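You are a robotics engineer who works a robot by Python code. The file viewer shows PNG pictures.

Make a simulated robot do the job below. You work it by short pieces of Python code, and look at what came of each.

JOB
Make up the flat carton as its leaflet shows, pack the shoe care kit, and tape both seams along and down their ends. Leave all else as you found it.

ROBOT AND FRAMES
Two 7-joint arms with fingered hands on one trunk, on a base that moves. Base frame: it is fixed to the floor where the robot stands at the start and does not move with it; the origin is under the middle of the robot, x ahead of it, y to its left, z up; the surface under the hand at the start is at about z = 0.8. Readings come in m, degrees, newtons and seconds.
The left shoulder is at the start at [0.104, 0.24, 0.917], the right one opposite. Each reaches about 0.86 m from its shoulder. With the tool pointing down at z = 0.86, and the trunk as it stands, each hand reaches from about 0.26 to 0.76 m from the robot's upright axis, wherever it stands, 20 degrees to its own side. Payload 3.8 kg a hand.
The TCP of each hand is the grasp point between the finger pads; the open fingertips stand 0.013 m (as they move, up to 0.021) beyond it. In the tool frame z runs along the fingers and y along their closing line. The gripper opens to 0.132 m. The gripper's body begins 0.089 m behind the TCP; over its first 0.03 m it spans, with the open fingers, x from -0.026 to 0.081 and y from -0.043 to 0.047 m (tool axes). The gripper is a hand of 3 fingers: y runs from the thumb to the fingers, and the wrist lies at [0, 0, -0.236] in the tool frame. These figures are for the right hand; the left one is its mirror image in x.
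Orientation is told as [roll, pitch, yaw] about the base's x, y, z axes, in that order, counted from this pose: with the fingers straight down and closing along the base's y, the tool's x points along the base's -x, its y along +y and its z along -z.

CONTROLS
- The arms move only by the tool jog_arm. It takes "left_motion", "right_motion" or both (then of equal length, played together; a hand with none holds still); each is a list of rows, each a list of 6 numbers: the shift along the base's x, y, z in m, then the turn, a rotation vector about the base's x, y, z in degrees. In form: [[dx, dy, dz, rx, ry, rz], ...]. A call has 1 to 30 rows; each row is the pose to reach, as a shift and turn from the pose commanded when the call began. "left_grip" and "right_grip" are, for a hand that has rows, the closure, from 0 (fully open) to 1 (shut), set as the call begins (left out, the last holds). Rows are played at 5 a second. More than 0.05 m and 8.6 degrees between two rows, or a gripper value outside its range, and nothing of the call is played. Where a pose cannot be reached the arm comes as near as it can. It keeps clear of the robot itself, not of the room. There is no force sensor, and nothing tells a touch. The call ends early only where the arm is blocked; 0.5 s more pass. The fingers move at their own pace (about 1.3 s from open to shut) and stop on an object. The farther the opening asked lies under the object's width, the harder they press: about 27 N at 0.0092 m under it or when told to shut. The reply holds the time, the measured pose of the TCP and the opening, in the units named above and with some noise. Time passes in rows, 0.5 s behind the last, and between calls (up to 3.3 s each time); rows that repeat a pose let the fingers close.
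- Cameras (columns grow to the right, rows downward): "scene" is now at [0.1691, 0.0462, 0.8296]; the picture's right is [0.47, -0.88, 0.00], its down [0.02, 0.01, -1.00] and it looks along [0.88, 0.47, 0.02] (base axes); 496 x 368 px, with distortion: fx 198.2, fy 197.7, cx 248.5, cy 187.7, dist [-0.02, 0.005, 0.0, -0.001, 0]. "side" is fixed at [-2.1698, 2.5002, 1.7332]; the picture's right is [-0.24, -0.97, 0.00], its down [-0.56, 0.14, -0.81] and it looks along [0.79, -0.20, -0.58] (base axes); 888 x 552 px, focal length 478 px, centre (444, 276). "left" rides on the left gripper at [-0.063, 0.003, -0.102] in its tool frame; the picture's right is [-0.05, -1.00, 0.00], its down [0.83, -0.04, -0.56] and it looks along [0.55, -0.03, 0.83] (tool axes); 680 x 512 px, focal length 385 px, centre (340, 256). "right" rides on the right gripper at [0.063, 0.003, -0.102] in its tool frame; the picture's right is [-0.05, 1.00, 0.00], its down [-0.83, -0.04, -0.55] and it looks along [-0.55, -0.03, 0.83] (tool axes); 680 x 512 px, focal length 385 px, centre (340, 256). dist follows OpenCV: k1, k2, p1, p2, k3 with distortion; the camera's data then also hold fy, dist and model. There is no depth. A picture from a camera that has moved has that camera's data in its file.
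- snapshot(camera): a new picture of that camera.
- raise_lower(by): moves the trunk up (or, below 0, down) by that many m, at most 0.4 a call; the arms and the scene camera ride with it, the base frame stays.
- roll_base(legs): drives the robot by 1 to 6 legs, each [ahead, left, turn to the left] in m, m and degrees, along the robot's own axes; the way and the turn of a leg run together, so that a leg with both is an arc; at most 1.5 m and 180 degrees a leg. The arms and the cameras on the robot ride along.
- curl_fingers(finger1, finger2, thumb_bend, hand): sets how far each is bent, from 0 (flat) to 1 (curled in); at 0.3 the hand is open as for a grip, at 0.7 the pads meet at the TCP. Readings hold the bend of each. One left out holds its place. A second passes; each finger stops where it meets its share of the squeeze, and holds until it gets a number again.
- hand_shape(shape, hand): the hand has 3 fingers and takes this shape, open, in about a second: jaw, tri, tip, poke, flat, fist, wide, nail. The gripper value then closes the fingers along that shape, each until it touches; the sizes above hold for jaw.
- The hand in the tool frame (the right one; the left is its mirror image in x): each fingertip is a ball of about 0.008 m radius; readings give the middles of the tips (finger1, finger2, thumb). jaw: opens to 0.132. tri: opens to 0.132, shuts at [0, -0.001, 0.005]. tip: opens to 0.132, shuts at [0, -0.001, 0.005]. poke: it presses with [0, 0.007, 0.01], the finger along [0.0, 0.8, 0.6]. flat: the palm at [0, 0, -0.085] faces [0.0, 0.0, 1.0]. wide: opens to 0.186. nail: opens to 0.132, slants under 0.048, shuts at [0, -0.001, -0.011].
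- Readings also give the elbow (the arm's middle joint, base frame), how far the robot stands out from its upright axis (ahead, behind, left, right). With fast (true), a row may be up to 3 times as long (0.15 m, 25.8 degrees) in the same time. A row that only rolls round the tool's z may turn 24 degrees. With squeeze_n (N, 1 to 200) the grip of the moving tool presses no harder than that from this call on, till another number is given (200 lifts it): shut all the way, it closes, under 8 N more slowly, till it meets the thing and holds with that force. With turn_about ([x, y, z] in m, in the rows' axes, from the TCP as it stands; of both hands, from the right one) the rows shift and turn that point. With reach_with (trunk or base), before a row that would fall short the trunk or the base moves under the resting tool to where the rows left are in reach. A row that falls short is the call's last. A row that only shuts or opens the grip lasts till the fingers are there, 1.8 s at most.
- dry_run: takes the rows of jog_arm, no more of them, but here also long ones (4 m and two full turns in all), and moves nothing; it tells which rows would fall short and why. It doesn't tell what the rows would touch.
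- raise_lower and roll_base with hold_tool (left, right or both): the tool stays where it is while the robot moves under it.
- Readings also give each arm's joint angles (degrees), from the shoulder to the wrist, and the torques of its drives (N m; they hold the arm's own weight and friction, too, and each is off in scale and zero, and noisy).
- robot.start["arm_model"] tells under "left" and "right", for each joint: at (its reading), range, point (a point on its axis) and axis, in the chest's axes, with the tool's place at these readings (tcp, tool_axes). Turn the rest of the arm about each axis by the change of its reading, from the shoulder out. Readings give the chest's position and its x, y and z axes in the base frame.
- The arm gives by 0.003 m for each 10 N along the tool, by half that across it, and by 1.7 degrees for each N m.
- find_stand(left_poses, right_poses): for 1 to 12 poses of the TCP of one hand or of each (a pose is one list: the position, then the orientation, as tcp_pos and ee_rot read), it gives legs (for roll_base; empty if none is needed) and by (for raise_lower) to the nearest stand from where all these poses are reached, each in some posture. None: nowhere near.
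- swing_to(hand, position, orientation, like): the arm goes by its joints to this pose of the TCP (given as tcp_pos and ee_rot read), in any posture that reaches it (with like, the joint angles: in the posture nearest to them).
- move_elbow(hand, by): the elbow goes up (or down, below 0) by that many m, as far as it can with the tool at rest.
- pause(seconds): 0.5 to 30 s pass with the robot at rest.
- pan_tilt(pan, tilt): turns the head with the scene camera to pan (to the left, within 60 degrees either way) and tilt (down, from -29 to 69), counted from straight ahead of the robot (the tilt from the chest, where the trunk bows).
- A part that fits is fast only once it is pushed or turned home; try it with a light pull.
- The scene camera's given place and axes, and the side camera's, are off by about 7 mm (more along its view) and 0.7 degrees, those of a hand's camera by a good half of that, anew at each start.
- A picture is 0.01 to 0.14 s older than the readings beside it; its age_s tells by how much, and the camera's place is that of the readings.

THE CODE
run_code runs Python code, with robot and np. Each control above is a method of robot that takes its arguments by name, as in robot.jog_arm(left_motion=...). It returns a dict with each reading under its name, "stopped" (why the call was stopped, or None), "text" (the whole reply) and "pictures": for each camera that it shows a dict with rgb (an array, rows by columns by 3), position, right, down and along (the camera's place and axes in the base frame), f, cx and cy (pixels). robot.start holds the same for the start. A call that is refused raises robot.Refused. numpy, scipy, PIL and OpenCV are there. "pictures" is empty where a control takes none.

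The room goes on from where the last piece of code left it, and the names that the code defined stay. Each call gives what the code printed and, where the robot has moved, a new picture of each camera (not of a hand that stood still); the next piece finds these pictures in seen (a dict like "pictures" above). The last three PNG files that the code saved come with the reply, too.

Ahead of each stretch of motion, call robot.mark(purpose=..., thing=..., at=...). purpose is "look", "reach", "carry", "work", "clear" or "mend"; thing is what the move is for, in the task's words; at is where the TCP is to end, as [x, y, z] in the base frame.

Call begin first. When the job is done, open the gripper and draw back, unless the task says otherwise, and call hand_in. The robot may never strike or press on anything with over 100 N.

Request:
begin()

```text
The code runs in /workdir/runs/start0.
time_s: 0.0
left_tcp_pos: [0.4169, 0.4621, 0.9736]
left_ee_rot: [0.0, 0.0, 0.0]
left_gripper_width: 0.1319
left_shape: jaw
left_bend: [0.3, 0.3, 0.3]
left_fingertips: [[-0.0122, 0.074, 0.0052], [0.0116, 0.0737, 0.0047], [0.0007, -0.0748, 0.0042]]
left_joint angles: [58.4, 124.4, 1.4, 89.5, -58.1, 111.2, -74.1]
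left_joint torques: [6.52, 8.06, 7.54, -2.68, -0.06, -0.12, 0.08]
left_elbow: [0.1492, 0.5119, 1.0878]
right_tcp_pos: [0.3709, -0.0036, 1.0364]
right_ee_rot: [0.0, 0.1, 0.0]
right_gripper_width: 0.1321
right_shape: jaw
right_bend: [0.3, 0.3, 0.3]
right_fingertips: [[0.0123, 0.0739, 0.0057], [-0.0117, 0.0737, 0.0052], [-0.0004, -0.0747, 0.0038]]
right_joint angles: [157.6, 44.1, -59.2, 91.3, 127.1, -115.2, 6.3]
right_joint torques: [11.56, 3.36, 5.05, -2.95, -0.03, 0.07, 0.01]
right_elbow: [0.3781, -0.2675, 1.1304]
trunk travel left (down, up): [-0.225, 0.257]
robot x, y, heading: [0.0004, -0.0019, 0.0]
stands out: [0.504, 0.301, 0.584, 0.334]
chest position: [0.069, -0.0004, 0.9321]
chest axes: [[0.8015, 0.0, -0.598], [0.0, 1.0, 0.0], [0.598, 0.0, 0.8015]]
head pan, tilt: [28.3, -1.3]
at 0 s; pictures: scene, right, left, side
```

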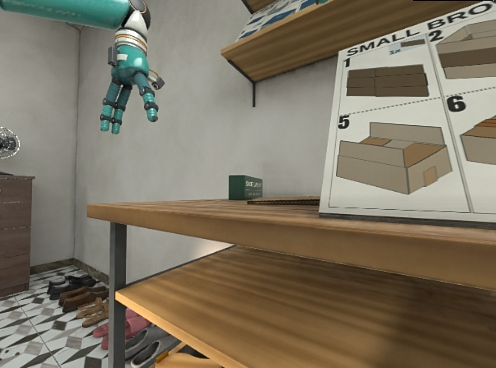

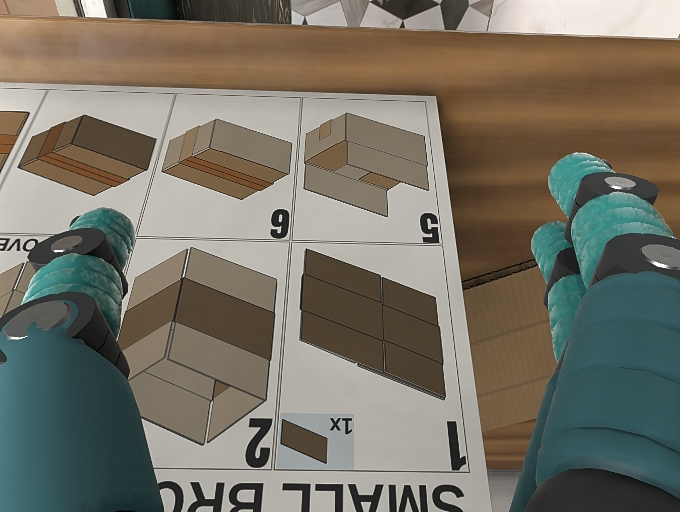

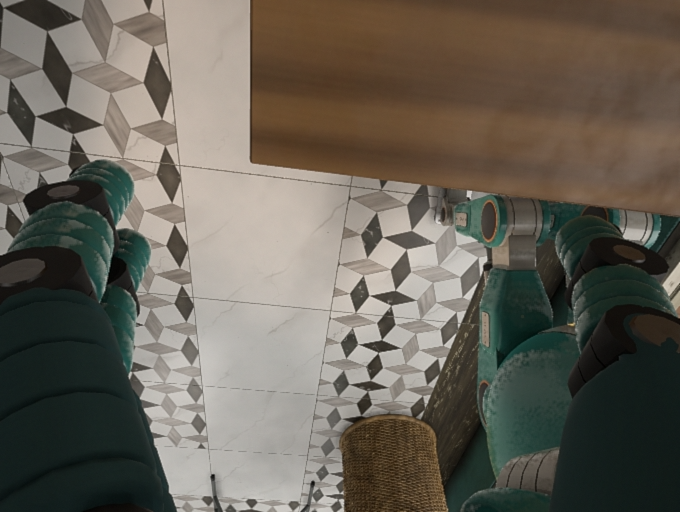

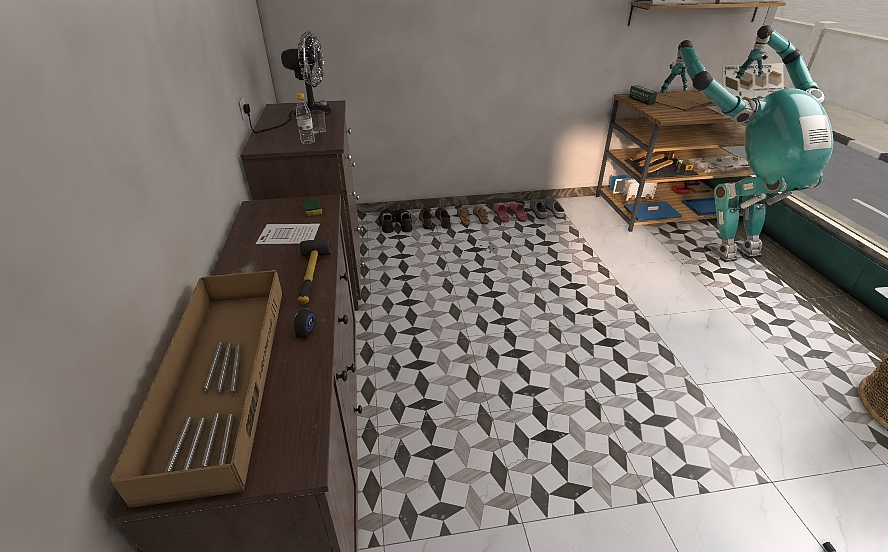

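```python
import json
from PIL import Image
print(robot.start.keys())
for k,v in robot.start.items():
    if k not in ('pictures','text'):
        print(k, v)
for c,p in robot.start['pictures'].items():
    print(c, {k:(v if k!='rgb' else v.shape) for k,v in p.items()})
def save(img,name,scale=1,box=None):
    if isinstance(img,dict): img=img['rgb']
    im=Image.fromarray(np.asarray(img).astype(np.uint8))
    if box: im=im.crop(box)
    if scale!=1: im=im.resize((int(im.width*scale),int(im.height*scale)),Image.LANCZOS)
    im.save(name)
P=robot.start['pictures']
save(P['side'],'a.png',4,(590,0,888,270))
save(P['scene'],'b.png',2.5)
save(P['right']['rgb'][::-1,::-1],'c.png',2)
```

```text
dict_keys(['stopped', 'text', 'time_s', 'left_tcp_pos', 'left_ee_rot', 'left_gripper_width', 'left_shape', 'left_bend', 'left_fingertips', 'left_joint angles', 'left_joint torques', 'left_elbow', 'right_tcp_pos', 'right_ee_rot', 'right_gripper_width', 'right_shape', 'right_bend', 'right_fingertips', 'right_joint angles', 'right_joint torques', 'right_elbow', 'trunk travel left (down, up)', 'robot x, y, heading', 'stands out', 'chest position', 'chest axes', 'head pan, tilt', 'pictures', 'arm_model'])
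stopped None
time_s 0.0
left_tcp_pos [0.4169, 0.4621, 0.9736]
left_ee_rot [0.0, 0.0, 0.0]
left_gripper_width 0.1319
left_shape jaw
left_bend [0.3, 0.3, 0.3]
left_fingertips [[-0.0122, 0.074, 0.0052], [0.0116, 0.0737, 0.0047], [0.0007, -0.0748, 0.0042]]
left_joint angles [58.4, 124.4, 1.4, 89.5, -58.1, 111.2, -74.1]
left_joint torques [6.52, 8.06, 7.54, -2.68, -0.06, -0.12, 0.08]
left_elbow [0.1492, 0.5119, 1.0878]
right_tcp_pos [0.3709, -0.0036, 1.0364]
right_ee_rot [0.0, 0.1, 0.0]
right_gripper_width 0.1321
right_shape jaw
right_bend [0.3, 0.3, 0.3]
right_fingertips [[0.0123, 0.0739, 0.0057], [-0.0117, 0.0737, 0.0052], [-0.0004, -0.0747, 0.0038]]
right_joint angles [157.6, 44.1, -59.2, 91.3, 127.1, -115.2, 6.3]
right_joint torques [11.56, 3.36, 5.05, -2.95, -0.03, 0.07, 0.01]
right_elbow [0.3781, -0.2675, 1.1304]
trunk travel left (down, up) [-0.225, 0.257]
robot x, y, heading [0.0004, -0.0019, 0.0]
stands out [0.504, 0.301, 0.584, 0.334]
chest position [0.069, -0.0004, 0.9321]
chest axes [[0.8015, 0.0, -0.598], [0.0, 1.0, 0.0], [0.598, 0.0, 0.8015]]
head pan, tilt [28.3, -1.3]
arm_model {'left': {'at': [58.39, 124.43, 1.36, 89.51, -58.07, 111.21, -74.15], 'range': [[-66.0, 170.0], [-23.0, 147.0], [-147.0, 147.0], [2.0, 144.0], [-164.0, 164.0], [-115.0, 115.0], [-172.0, 172.0]], 'point': [[0.02, 0.1739, 0.0], [0.0374, 0.24, 0.0093], [0.013, 0.3239, 0.0509], [-0.0291, 0.5117, 0.1724], [0.0112, 0.5131, 0.2637], [0.1129, 0.4617, 0.4309], [0.1458, 0.4616, 0.3868]], 'axis': [[0.0, -0.9553, -0.2955], [0.5241, -0.2517, 0.8136], [0.2524, -0.8665, -0.4306], [0.8256, 0.4249, -0.3712], [-0.5024, 0.2544, -0.8263], [0.2188, 0.962, 0.1631], [-0.5981, 0.0001, 0.8015]], 'slides': [False, False, False, False, False, False, False], 'tcp': [0.2542, 0.4616, 0.2415], 'tool_axes': [[-0.8015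, -0.0003, -0.5981], [-0.0001, 1.0, -0.0003], [0.5981, -0.0001, -0.8015]]}, 'right': {'at': [157.63, 44.15, -59.23, 91.32, 127.13, -115.16, 6.28], 'range': [[-66.0, 170.0], [-23.0, 147.0], [-147.0, 147.0], [2.0, 144.0], [-164.0, 164.0], [-115.0, 115.0], [-172.0, 172.0]], 'point': [[0.02, -0.1739, 0.0], [0.0278, -0.2313, 0.0375], [0.0606, -0.2496, 0.1266], [0.1275, -0.2659, 0.3436], [0.1056, -0.1852, 0.3979], [0.0383, -0.0031, 0.4551], [0.0712, -0.0031, 0.411]], 'axis': [[0.0, -0.9553, 0.2955], [0.9248, -0.1125, -0.3636], [0.3392, -0.1895, 0.9214], [-0.8828, -0.4025, 0.2422], [-0.3327, 0.8997, 0.2825], [0.7973, 0.1083, 0.5938], [0.5973, 0.0001, -0.802]], 'slides': [False, False, False, False, False, False, False], 'tcp': [0.1795, -0.0031, 0.2655], 'tool_axes': [[-0.802, 0.001, -0.5973], [0.0008, 1.0, 0.0006], [0.5973, 0.0001, -0.802]]}}
scene {'position': array([0.1691, 0.0462, 0.8296]), 'right': array([ 0.4739, -0.8806,  0.    ]), 'down': array([ 0.0192,  0.0104, -0.9998]), 'along': array([0.8804, 0.4738, 0.0218]), 'f': 198.2, 'cx': 248.5, 'cy': 187.7, 'fy': 197.7, 'dist': array([-0.02 ,  0.005,  0.   , -0.001,  0.   ]), 'model': 'radial', 'age_s': 0.049, 'rgb': (368, 496, 3)}
right {'position': array([ 0.3094, -0.0019,  1.1409]), 'right': array([ 5.120e-02,  9.987e-01, -9.000e-04]), 'down': array([ 0.8307, -0.0422,  0.5551]), 'along': array([ 0.5543, -0.0291, -0.8318]), 'f': 385.4, 'cx': 340.0, 'cy': 256.0, 'age_s': 0.041, 'rgb': (512, 680, 3)}
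left {'position': array([0.4806, 0.4664, 1.0742]), 'right': array([ 5.180e-02, -9.986e-01, -4.000e-04]), 'down': array([-0.8307, -0.0433,  0.555 ]), 'along': array([-0.5543, -0.0285, -0.8319]), 'f': 385.4, 'cx': 340.0, 'cy': 256.0, 'age_s': 0.028, 'rgb': (512, 680, 3)}
side {'position': array([-2.1698,  2.5002,  1.7332]), 'right': array([-0.24  , -0.9708,  0.    ]), 'down': array([-0.5649,  0.1397, -0.8132]), 'along': array([ 0.7895, -0.1952, -0.5819]), 'f': 477.6, 'cx': 444.0, 'cy': 276.0, 'age_s': 0.103, 'rgb': (552, 888, 3)}
at 0 s; pictures: a.png, b.png, c.png
```

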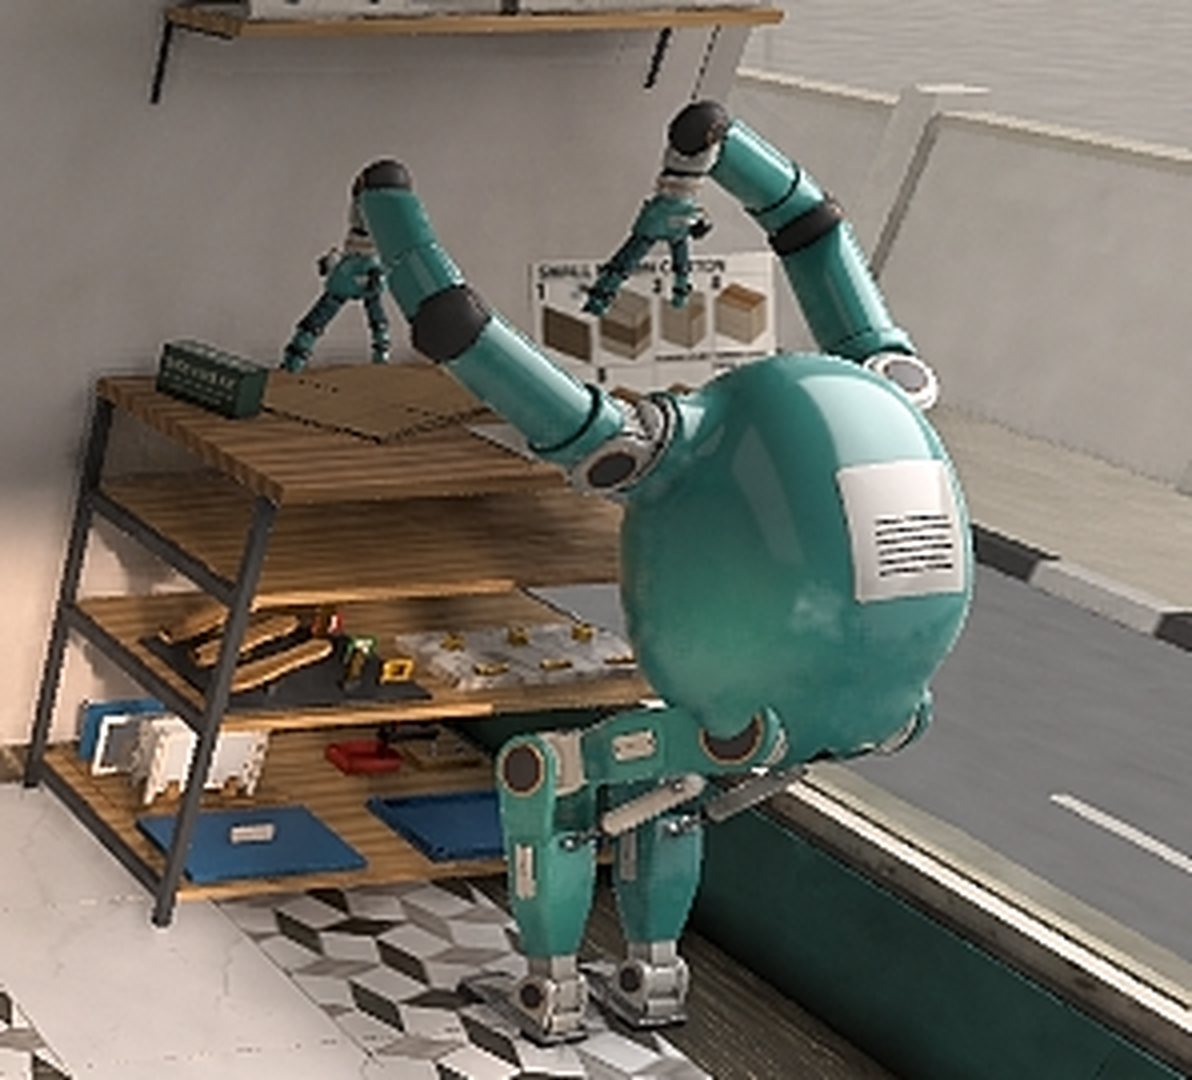

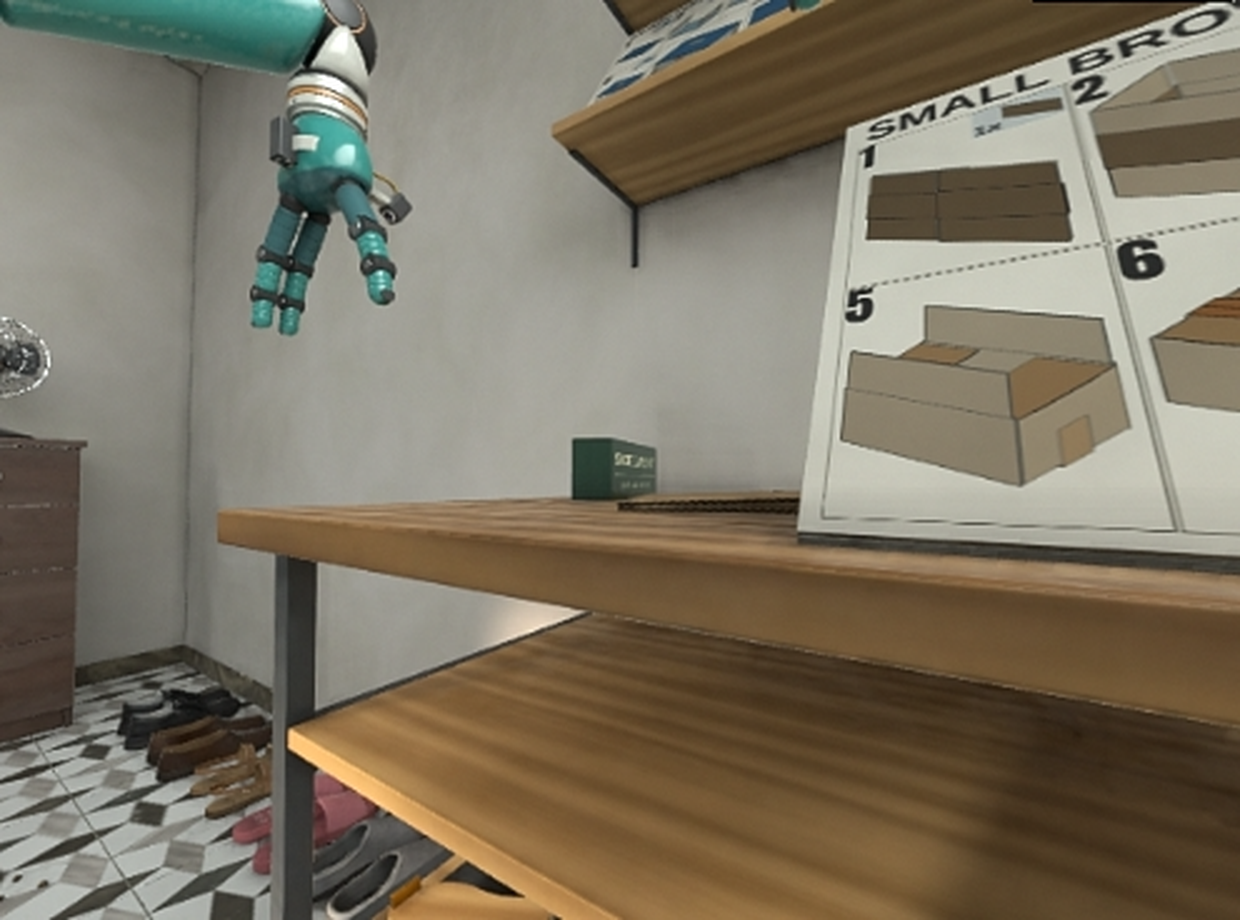

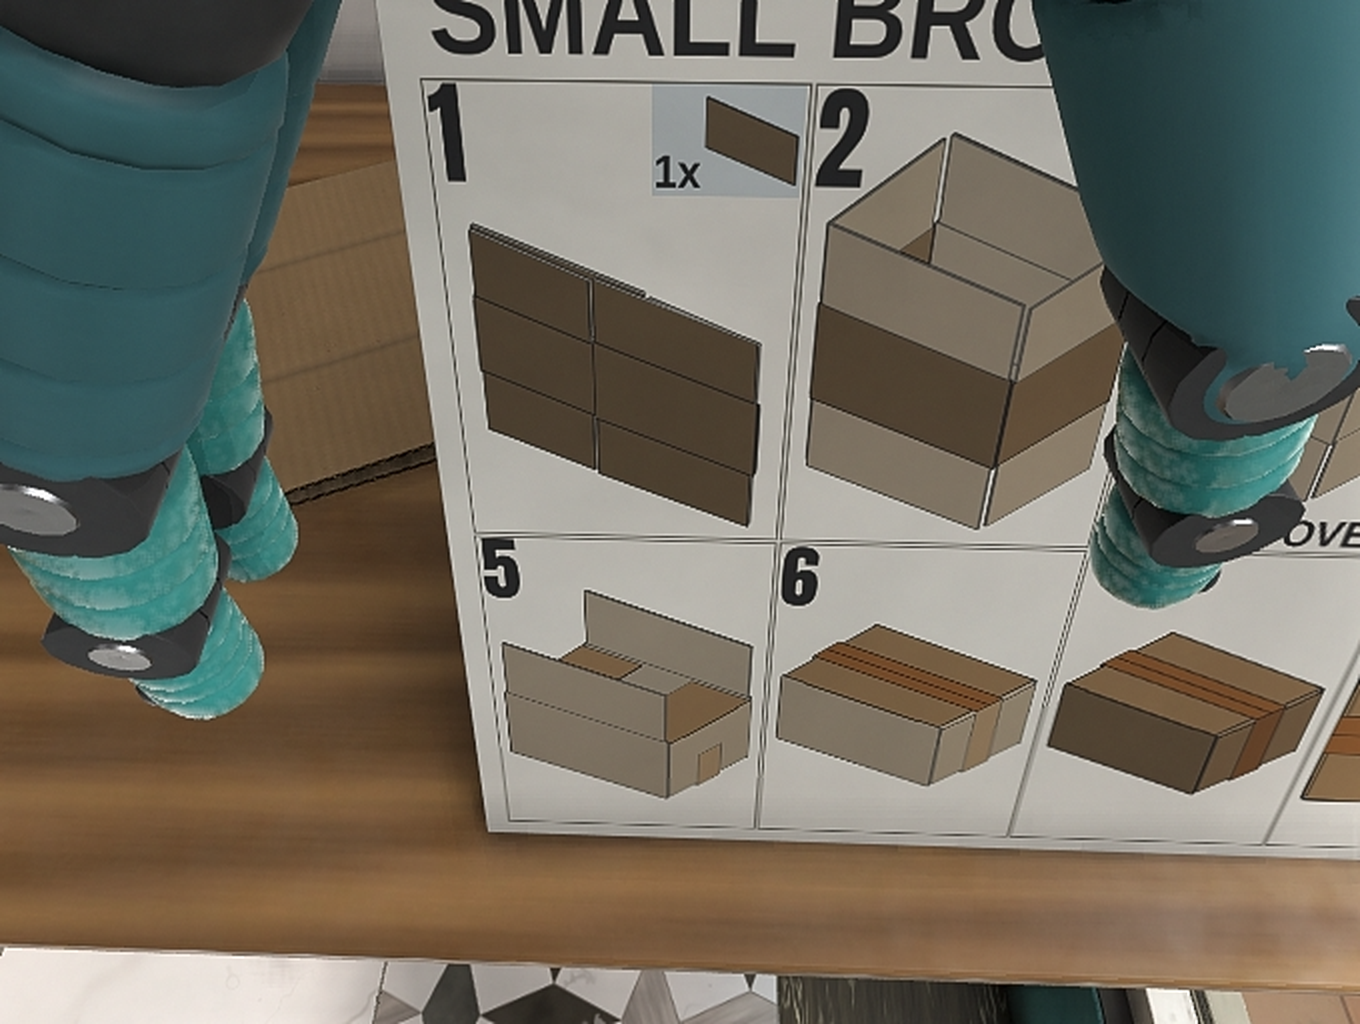

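```python
import cv2
from scipy.spatial.transform import Rotation as Rot
np.set_printoptions(precision=4,suppress=True,linewidth=150)
def K(p): return np.array([[p['f'],0,p['cx']],[0,p.get('fy',p['f']),p['cy']],[0,0,1.]])
def D(p): return np.array(p.get('dist',np.zeros(5)),float)
def Rc(p): return np.stack([p['right'],p['down'],p['along']],1)
def ray(p,u,v):
    x=cv2.undistortPoints(np.array([[[u,v]]],float),K(p),D(p))[0,0]
    d=Rc(p)@np.array([x[0],x[1],1.]); return np.array(p['position']),d/np.linalg.norm(d)
def onz(p,u,v,z):
    o,d=ray(p,u,v); return o+d*(z-o[2])/d[2]
def onplane(p,u,v,p0,n):
    o,d=ray(p,u,v); return o+d*np.dot(np.array(p0)-o,n)/np.dot(d,n)
def proj(p,X):
    X=np.atleast_2d(np.array(X,float)); c=(X-p['position'])@Rc(p)
    uv,_=cv2.projectPoints(c,np.zeros(3),np.zeros(3),K(p),D(p)); return uv[:,0,:].squeeze()
def tri(*obs):
    A=np.zeros((3,3));b=np.zeros(3);L=[]
    for p,u,v in obs:
        o,d=ray(p,u,v);M=np.eye(3)-np.outer(d,d);A+=M;b+=M@o;L.append((o,M))
    X=np.linalg.solve(A,b); return X,[round(float(np.linalg.norm(M@(X-o))),4) for o,M in L]
print('front-left corner',tri((P['scene'],87.5,205),(P['left'],251,162),(P['side'],590+280/4,487/4)))
print(onz(P['left'],251,162,0.8),onz(P['left'],252,0,0.8),onz(P['left'],680,209,0.8))
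print('shelf',tri((P['scene'],222,51),(P['side'],590+240/4,22/4)))
print('leaflet BL',tri((P['scene'],319.5,213),(P['right'],436,96)))
print('leaflet TL',tri((P['scene'],339,51),(P['side'],590+528/4,262/4)))
print('back edge',onz(P['right'],500,470,0.8), 'front',onz(P['right'],680,38,0.8),onz(P['right'],0,16,0.8))
robot.mark(purpose='look',thing='leaflet',at=[0.371,-0.004,1.036])
r=robot.pan_tilt(pan=-18,tilt=-3)
print(r['text'])
S1=r['pictures']
save(S1['scene'],'a.png',3)
```

```text
front-left corner (array([0.3669, 0.5193, 0.7997]), [0.0043, 0.0127, 0.0119])
[0.3775 0.5267 0.8   ] [0.4773 0.5185 0.8   ] [0.3565 0.1909 0.8   ]
shelf (array([0.769 , 0.4806, 1.3737]), [0.0068, 0.0068])
leaflet BL (array([0.3788, 0.0751, 0.8079]), [0.0026, 0.0026])
leaflet TL (array([0.5083, 0.0596, 1.0627]), [0.0082, 0.0082])
back edge [0.984  0.2337 0.8   ] front [0.3479 0.2585 0.8   ] [ 0.307 -0.258  0.8  ]
time_s: 1.5
left_tcp_pos: [0.4169, 0.4621, 0.9736]
left_ee_rot: [0.0, 0.0, 0.0]
left_gripper_width: 0.1319
left_shape: jaw
left_bend: [0.3, 0.3, 0.3]
left_fingertips: [[-0.0122, 0.074, 0.0052], [0.0116, 0.0737, 0.0047], [0.0007, -0.0748, 0.0042]]
left_joint angles: [58.4, 124.4, 1.4, 89.5, -58.1, 111.2, -74.1]
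left_joint torques: [6.53, 7.96, 7.69, -2.73, -0.06, -0.12, 0.07]
left_elbow: [0.1492, 0.5119, 1.0878]
right_tcp_pos: [0.3709, -0.0036, 1.0364]
right_ee_rot: [0.0, 0.1, 0.0]
right_gripper_width: 0.1321
right_shape: jaw
right_bend: [0.3, 0.3, 0.3]
right_fingertips: [[0.0123, 0.0739, 0.0057], [-0.0117, 0.0737, 0.0052], [-0.0004, -0.0747, 0.0038]]
right_joint angles: [157.6, 44.1, -59.2, 91.3, 127.1, -115.2, 6.3]
right_joint torques: [11.69, 3.01, 4.84, -2.92, -0.02, 0.05, 0.01]
right_elbow: [0.3781, -0.2675, 1.1304]
trunk travel left (down, up): [-0.225, 0.257]
robot x, y, heading: [0.0004, -0.0019, 0.0]
stands out: [0.504, 0.301, 0.584, 0.334]
chest position: [0.069, -0.0004, 0.9321]
chest axes: [[0.8015, 0.0, -0.598], [0.0, 1.0, 0.0], [0.598, 0.0, 0.8015]]
head pan, tilt: [-18.0, 22.9]
cut short: leg 1
Traceback (most recent call last):
  File "code2", line 33, in <module>
    save(S1['scene'],'a.png',3)
         ~~^^^^^^^^^
KeyError: 'scene'
at 2 s; pictures: scene, side
```

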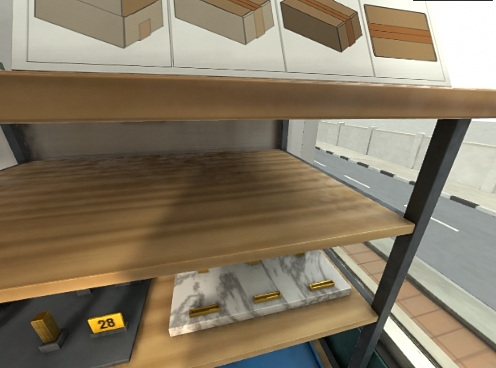

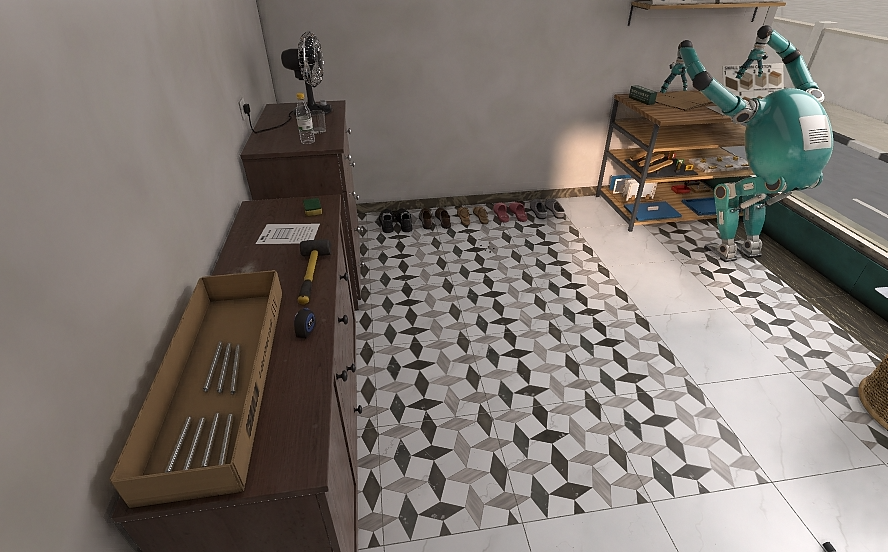

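```python
for c,p in seen.items():
    print(c, {k:(v if k!='rgb' else v.shape) for k,v in p.items()})
print({k:v for k,v in r.items() if k not in('text',)})
S1=dict(seen)
save(S1['scene'],'a.png',3)
```

```text
scene {'position': array([ 0.1784, -0.0309,  0.7873]), 'right': array([-0.3085, -0.9512,  0.    ]), 'down': array([-0.37  ,  0.12  , -0.9212]), 'along': array([ 0.8763, -0.2842, -0.389 ]), 'f': 198.2, 'cx': 248.5, 'cy': 187.7, 'fy': 197.7, 'dist': array([-0.02 ,  0.005,  0.   , -0.001,  0.   ]), 'model': 'radial', 'age_s': 0.05, 'rgb': (368, 496, 3)}
right {'position': array([ 0.3094, -0.0019,  1.1409]), 'right': array([ 0.0512,  0.9987, -0.0009]), 'down': array([ 0.8307, -0.0421,  0.5551]), 'along': array([ 0.5543, -0.0291, -0.8318]), 'f': 385.4, 'cx': 340.0, 'cy': 256.0, 'age_s': 0.042, 'rgb': (512, 680, 3)}
left {'position': array([0.4806, 0.4664, 1.0742]), 'right': array([ 0.0517, -0.9986, -0.0004]), 'down': array([-0.8307, -0.0432,  0.555 ]), 'along': array([-0.5542, -0.0285, -0.8319]), 'f': 385.4, 'cx': 340.0, 'cy': 256.0, 'age_s': 0.029, 'rgb': (512, 680, 3)}
side {'position': array([-2.1698,  2.5002,  1.7332]), 'right': array([-0.24  , -0.9708,  0.    ]), 'down': array([-0.5649,  0.1397, -0.8132]), 'along': array([ 0.7895, -0.1952, -0.5819]), 'f': 477.6, 'cx': 444.0, 'cy': 276.0, 'age_s': 0.104, 'rgb': (552, 888, 3)}
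{'stopped': None, 'time_s': 1.5, 'left_tcp_pos': [0.4169, 0.4621, 0.9736], 'left_ee_rot': [0.0, 0.0, 0.0], 'left_gripper_width': 0.1319, 'left_shape': 'jaw', 'left_bend': [0.3, 0.3, 0.3], 'left_fingertips': [[-0.0122, 0.074, 0.0052], [0.0116, 0.0737, 0.0047], [0.0007, -0.0748, 0.0042]], 'left_joint angles': [58.4, 124.4, 1.4, 89.5, -58.1, 111.2, -74.1], 'left_joint torques': [6.53, 7.96, 7.69, -2.73, -0.06, -0.12, 0.07], 'left_elbow': [0.1492, 0.5119, 1.0878], 'right_tcp_pos': [0.3709, -0.0036, 1.0364], 'right_ee_rot': [0.0, 0.1, 0.0], 'right_gripper_width': 0.1321, 'right_shape': 'jaw', 'right_bend': [0.3, 0.3, 0.3], 'right_fingertips': [[0.0123, 0.0739, 0.0057], [-0.0117, 0.0737, 0.0052], [-0.0004, -0.0747, 0.0038]], 'right_joint angles': [157.6, 44.1, -59.2, 91.3, 127.1, -115.2, 6.3], 'right_joint torques': [11.69, 3.01, 4.84, -2.92, -0.02, 0.05, 0.01], 'right_elbow': [0.3781, -0.2675, 1.1304], 'trunk travel left (down, up)': [-0.225, 0.257], 'robot x, y, heading': [0.0004, -0.0019, 0.0], 'stands out': [0.504, 0.301, 0.584, 0.334], 'chest position': [0.069, -0.0004, 0.9321], 'chest axes': [[0.8015, 0.0, -0.598], [0.0, 1.0, 0.0], [0.598, 0.0, 0.8015]], 'head pan, tilt': [-18.0, 22.9], 'cut short': 'leg 1', 'pictures': {}}
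at 2 s; pictures: a.png
```

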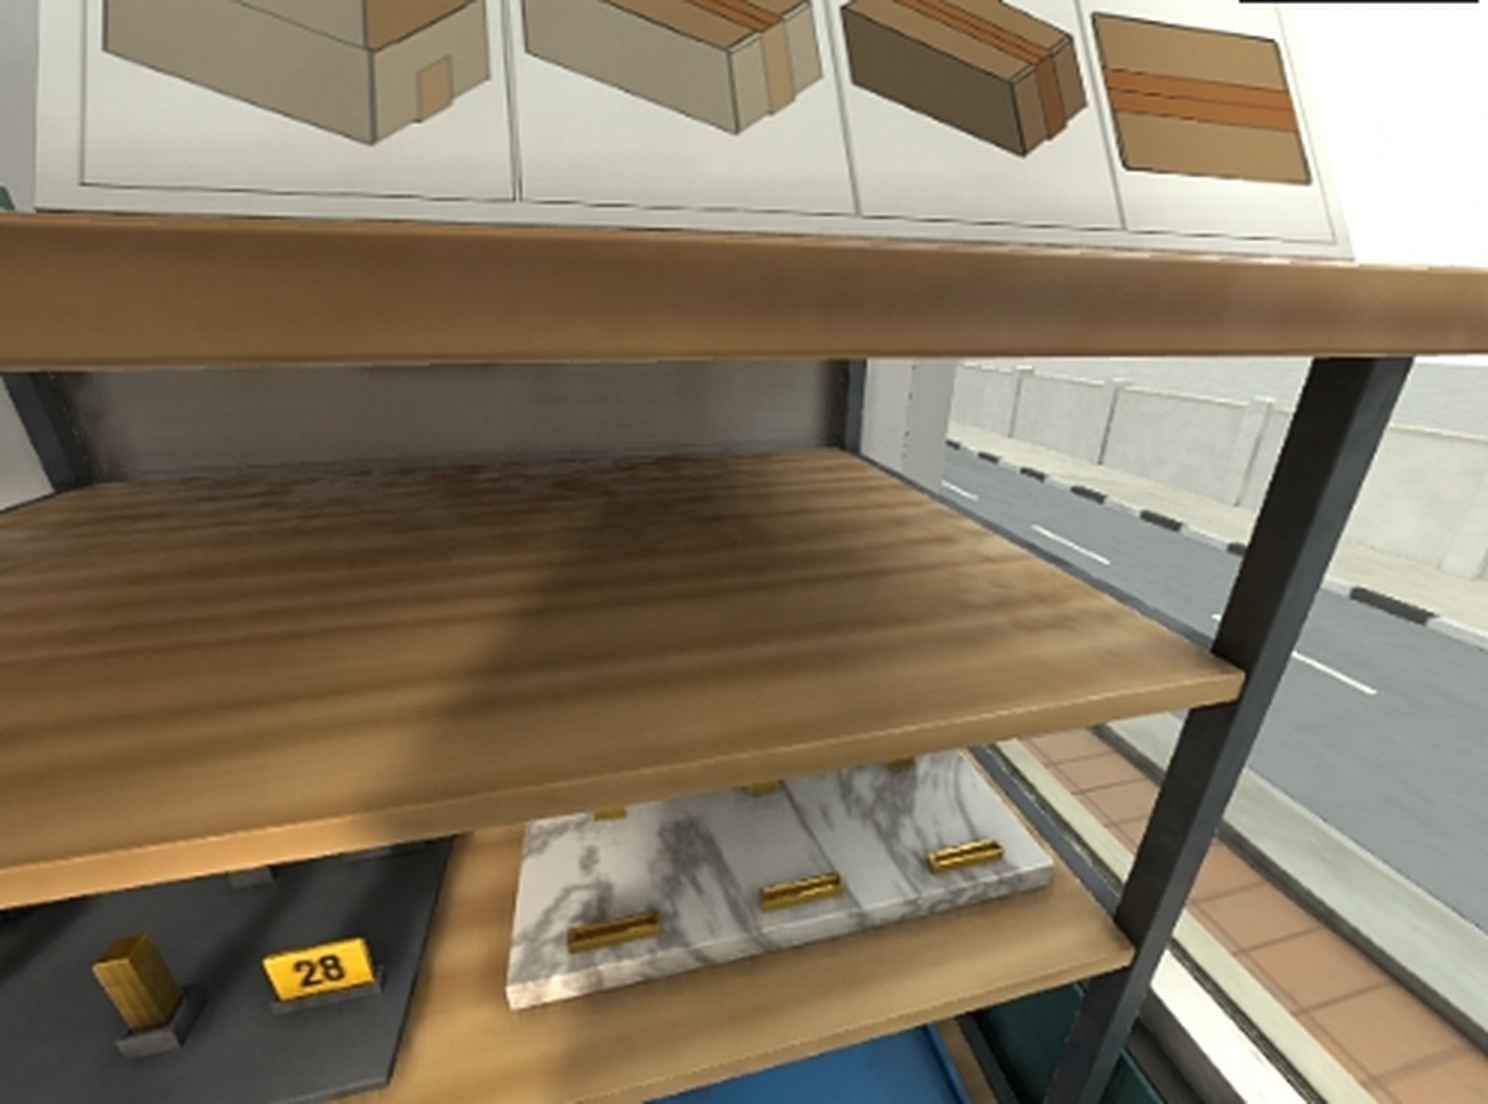

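```python
robot.mark(purpose='look',thing='leaflet, flat carton and tape',at=[0.371,-0.004,1.28])
r=robot.raise_lower(by=0.25)
print(r['text'])
S2={c:robot.snapshot(camera=c)['pictures'][c] for c in ['scene','left','right']}
print({k:(v if k!='rgb' else v.shape) for k,v in S2['scene'].items()})
save(S2['scene'],'a.png',3)
```

```text
time_s: 5.2
left_tcp_pos: [0.419, 0.462, 1.2204]
left_ee_rot: [0.0, 0.2, -0.2]
left_gripper_width: 0.1319
left_shape: jaw
left_bend: [0.3, 0.3, 0.3]
left_fingertips: [[-0.0122, 0.074, 0.0052], [0.0116, 0.0737, 0.0047], [0.0007, -0.0748, 0.0042]]
left_joint angles: [-17.0, 143.2, 21.2, 67.9, -39.9, 95.2, -92.2]
left_joint torques: [12.78, 4.2, 5.37, -4.53, -0.14, -0.05, 0.12]
left_elbow: [0.1255, 0.4324, 1.4089]
right_tcp_pos: [0.3742, -0.0018, 1.2854]
right_ee_rot: [-0.2, 0.5, -0.1]
right_gripper_width: 0.1321
right_shape: jaw
right_bend: [0.3, 0.3, 0.3]
right_fingertips: [[0.0123, 0.0739, 0.0057], [-0.0117, 0.0737, 0.0052], [-0.0004, -0.0747, 0.0038]]
right_joint angles: [127.6, 37.4, -60.4, 77.0, 119.5, -115.2, -10.8]
right_joint torques: [12.97, 5.5, 5.56, -1.99, 0.03, -0.02, 0.06]
right_elbow: [0.2963, -0.2575, 1.3818]
trunk travel left (down, up): [-0.475, 0.007]
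robot x, y, heading: [0.0006, -0.0019, 0.0]
stands out: [0.506, 0.28, 0.545, 0.328]
chest position: [-0.0103, 0.0002, 1.1769]
chest axes: [[0.9877, -0.0001, -0.1565], [0.0001, 1.0, -0.0001], [0.1565, 0.0001, 0.9877]]
head pan, tilt: [-18.0, 22.9]
{'position': array([ 0.2043, -0.0308,  1.0668]), 'right': array([-0.3086, -0.9512,  0.0003]), 'down': array([-0.3709,  0.12  , -0.9209]), 'along': array([ 0.8759, -0.2843, -0.3898]), 'f': 198.2, 'cx': 248.5, 'cy': 187.7, 'fy': 197.7, 'dist': array([-0.02 ,  0.005,  0.   , -0.001,  0.   ]), 'model': 'radial', 'age_s': 0.044, 'rgb': (368, 496, 3)}
at 5 s; pictures: scene, right, left, side, a.png
```

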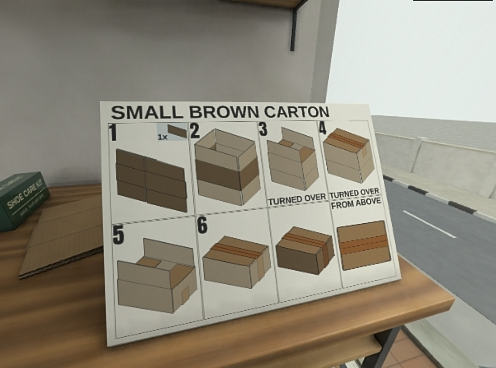

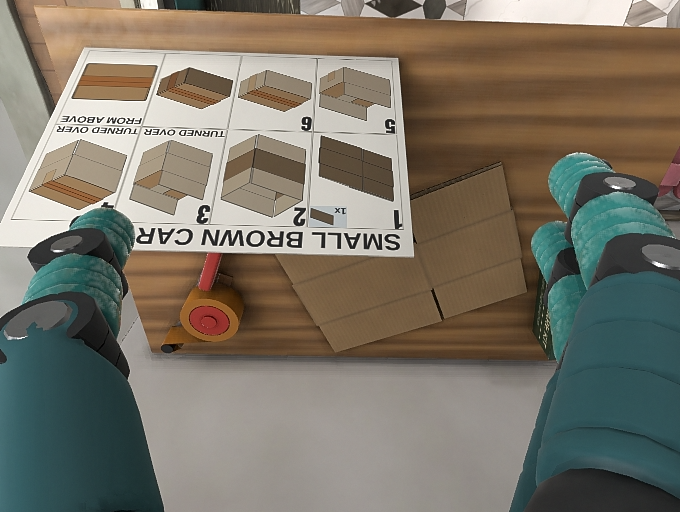

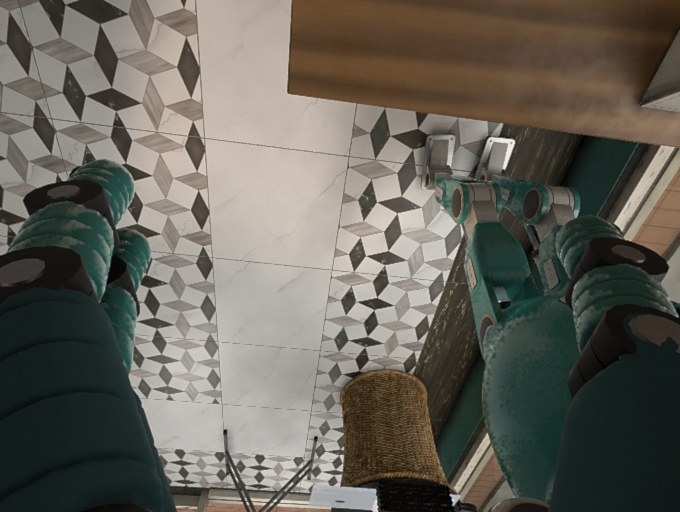

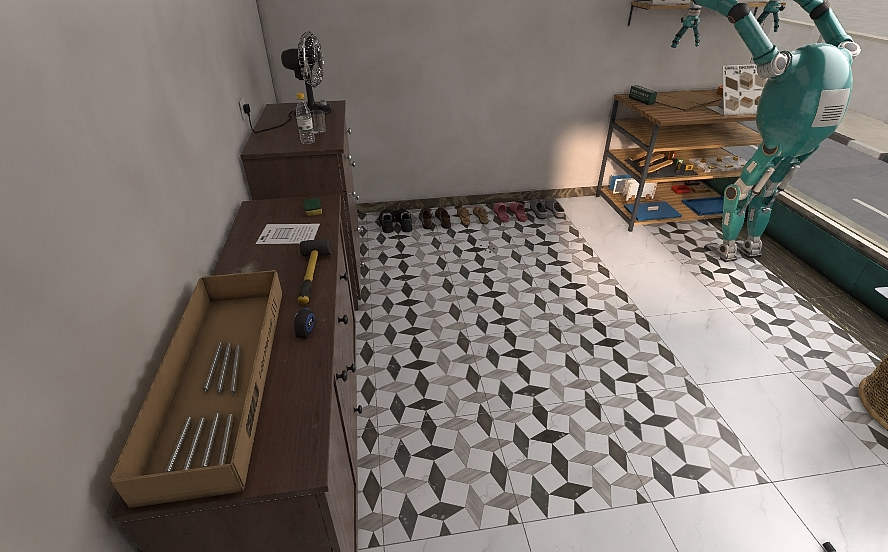

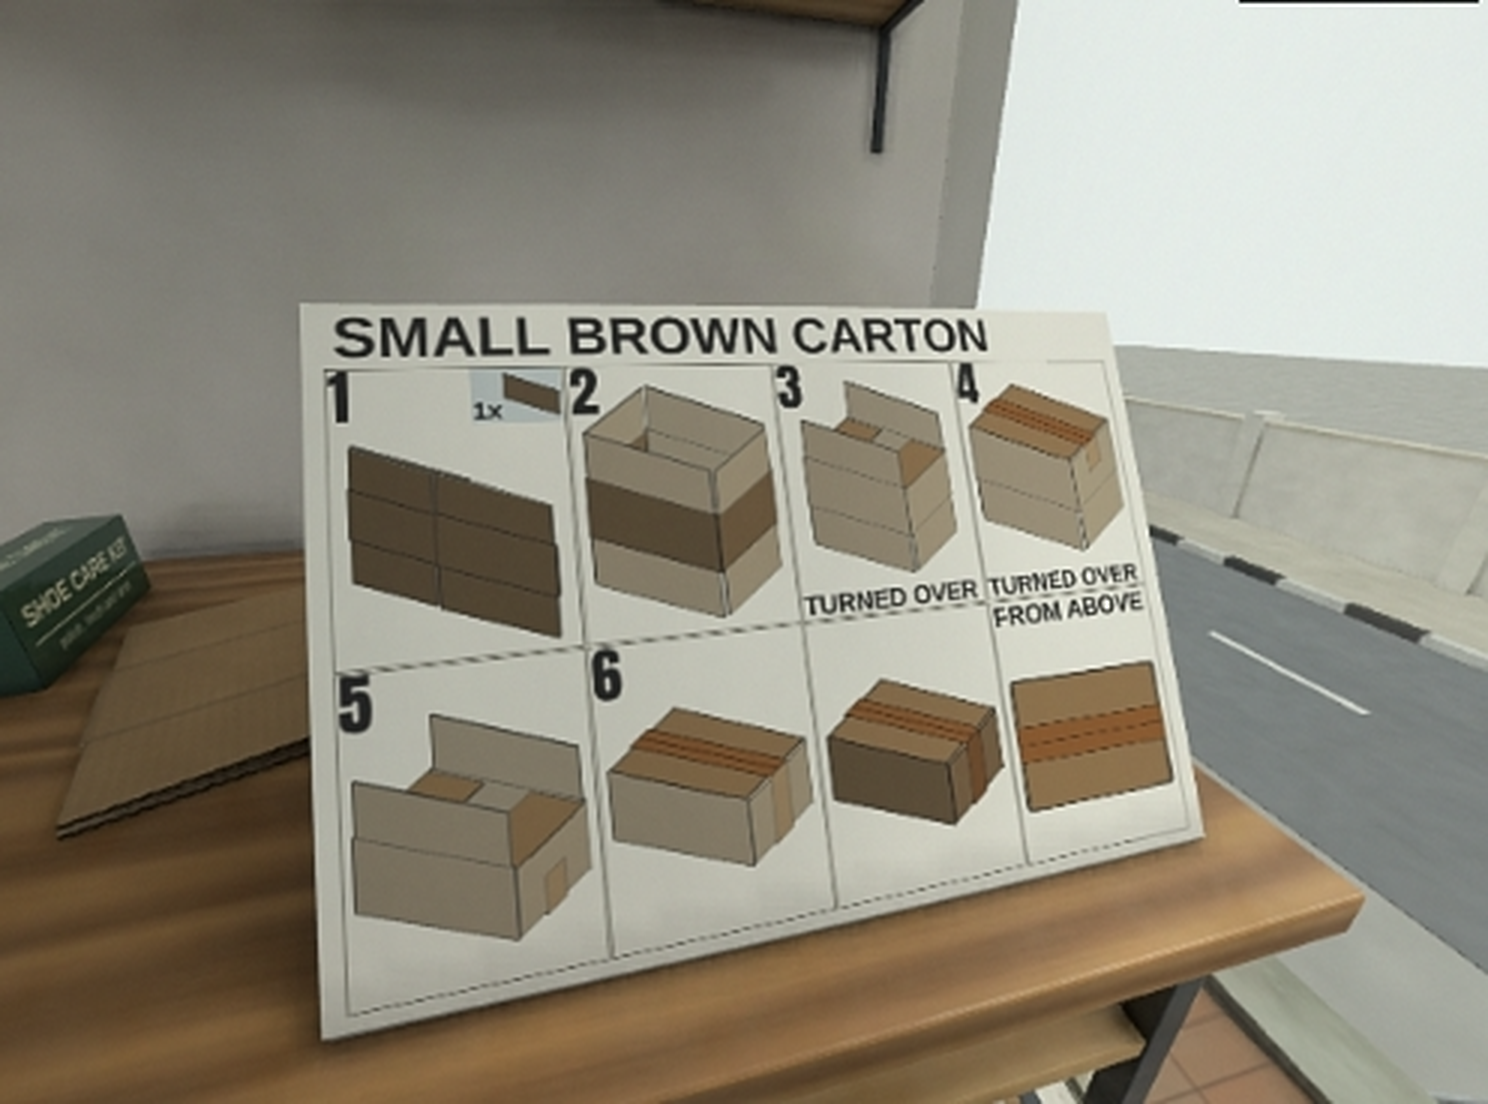

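```python
im=S2['right']['rgb']
save(im[::-1,::-1],'a.png',4,(680-420,512-270,680,512-30))
save(im[::-1,::-1],'b.png',5,(680-300,512-380,680-120,512-230))
save(im[::-1,::-1],'c.png',4,(680-580,512-380,680-260,512-140))
p=S2['right']
for n,(u,v) in dict(c1=(502,163),c2=(526,293),c3=(335,351),slot=(442,319),slot2=(432,289),tapeend=(165,349),roll=(208,320),handle=(214,255),tabBL=(152,350),tabFL=(33,7),back=(550,360),front=(680,30)).items():
    print(n,onz(p,u,v,0.805))
```

```text
c1 [0.5341 0.2405 0.805 ]
c2 [0.7986 0.3328 0.805 ]
c3 [ 0.939 -0.045  0.805]
slot [0.8578 0.1771 0.805 ]
slot2 [0.7792 0.1509 0.805 ]
tapeend [ 0.9138 -0.4099  0.805 ]
roll [ 0.8357 -0.2973  0.805 ]
handle [ 0.6803 -0.2484  0.805 ]
tabBL [ 0.9154 -0.4389  0.805 ]
tabFL [ 0.2958 -0.3905  0.805 ]
back [0.9919 0.4253 0.805 ]
front [0.3652 0.4406 0.805 ]
at 5 s; pictures: a.png, b.png, c.png
```

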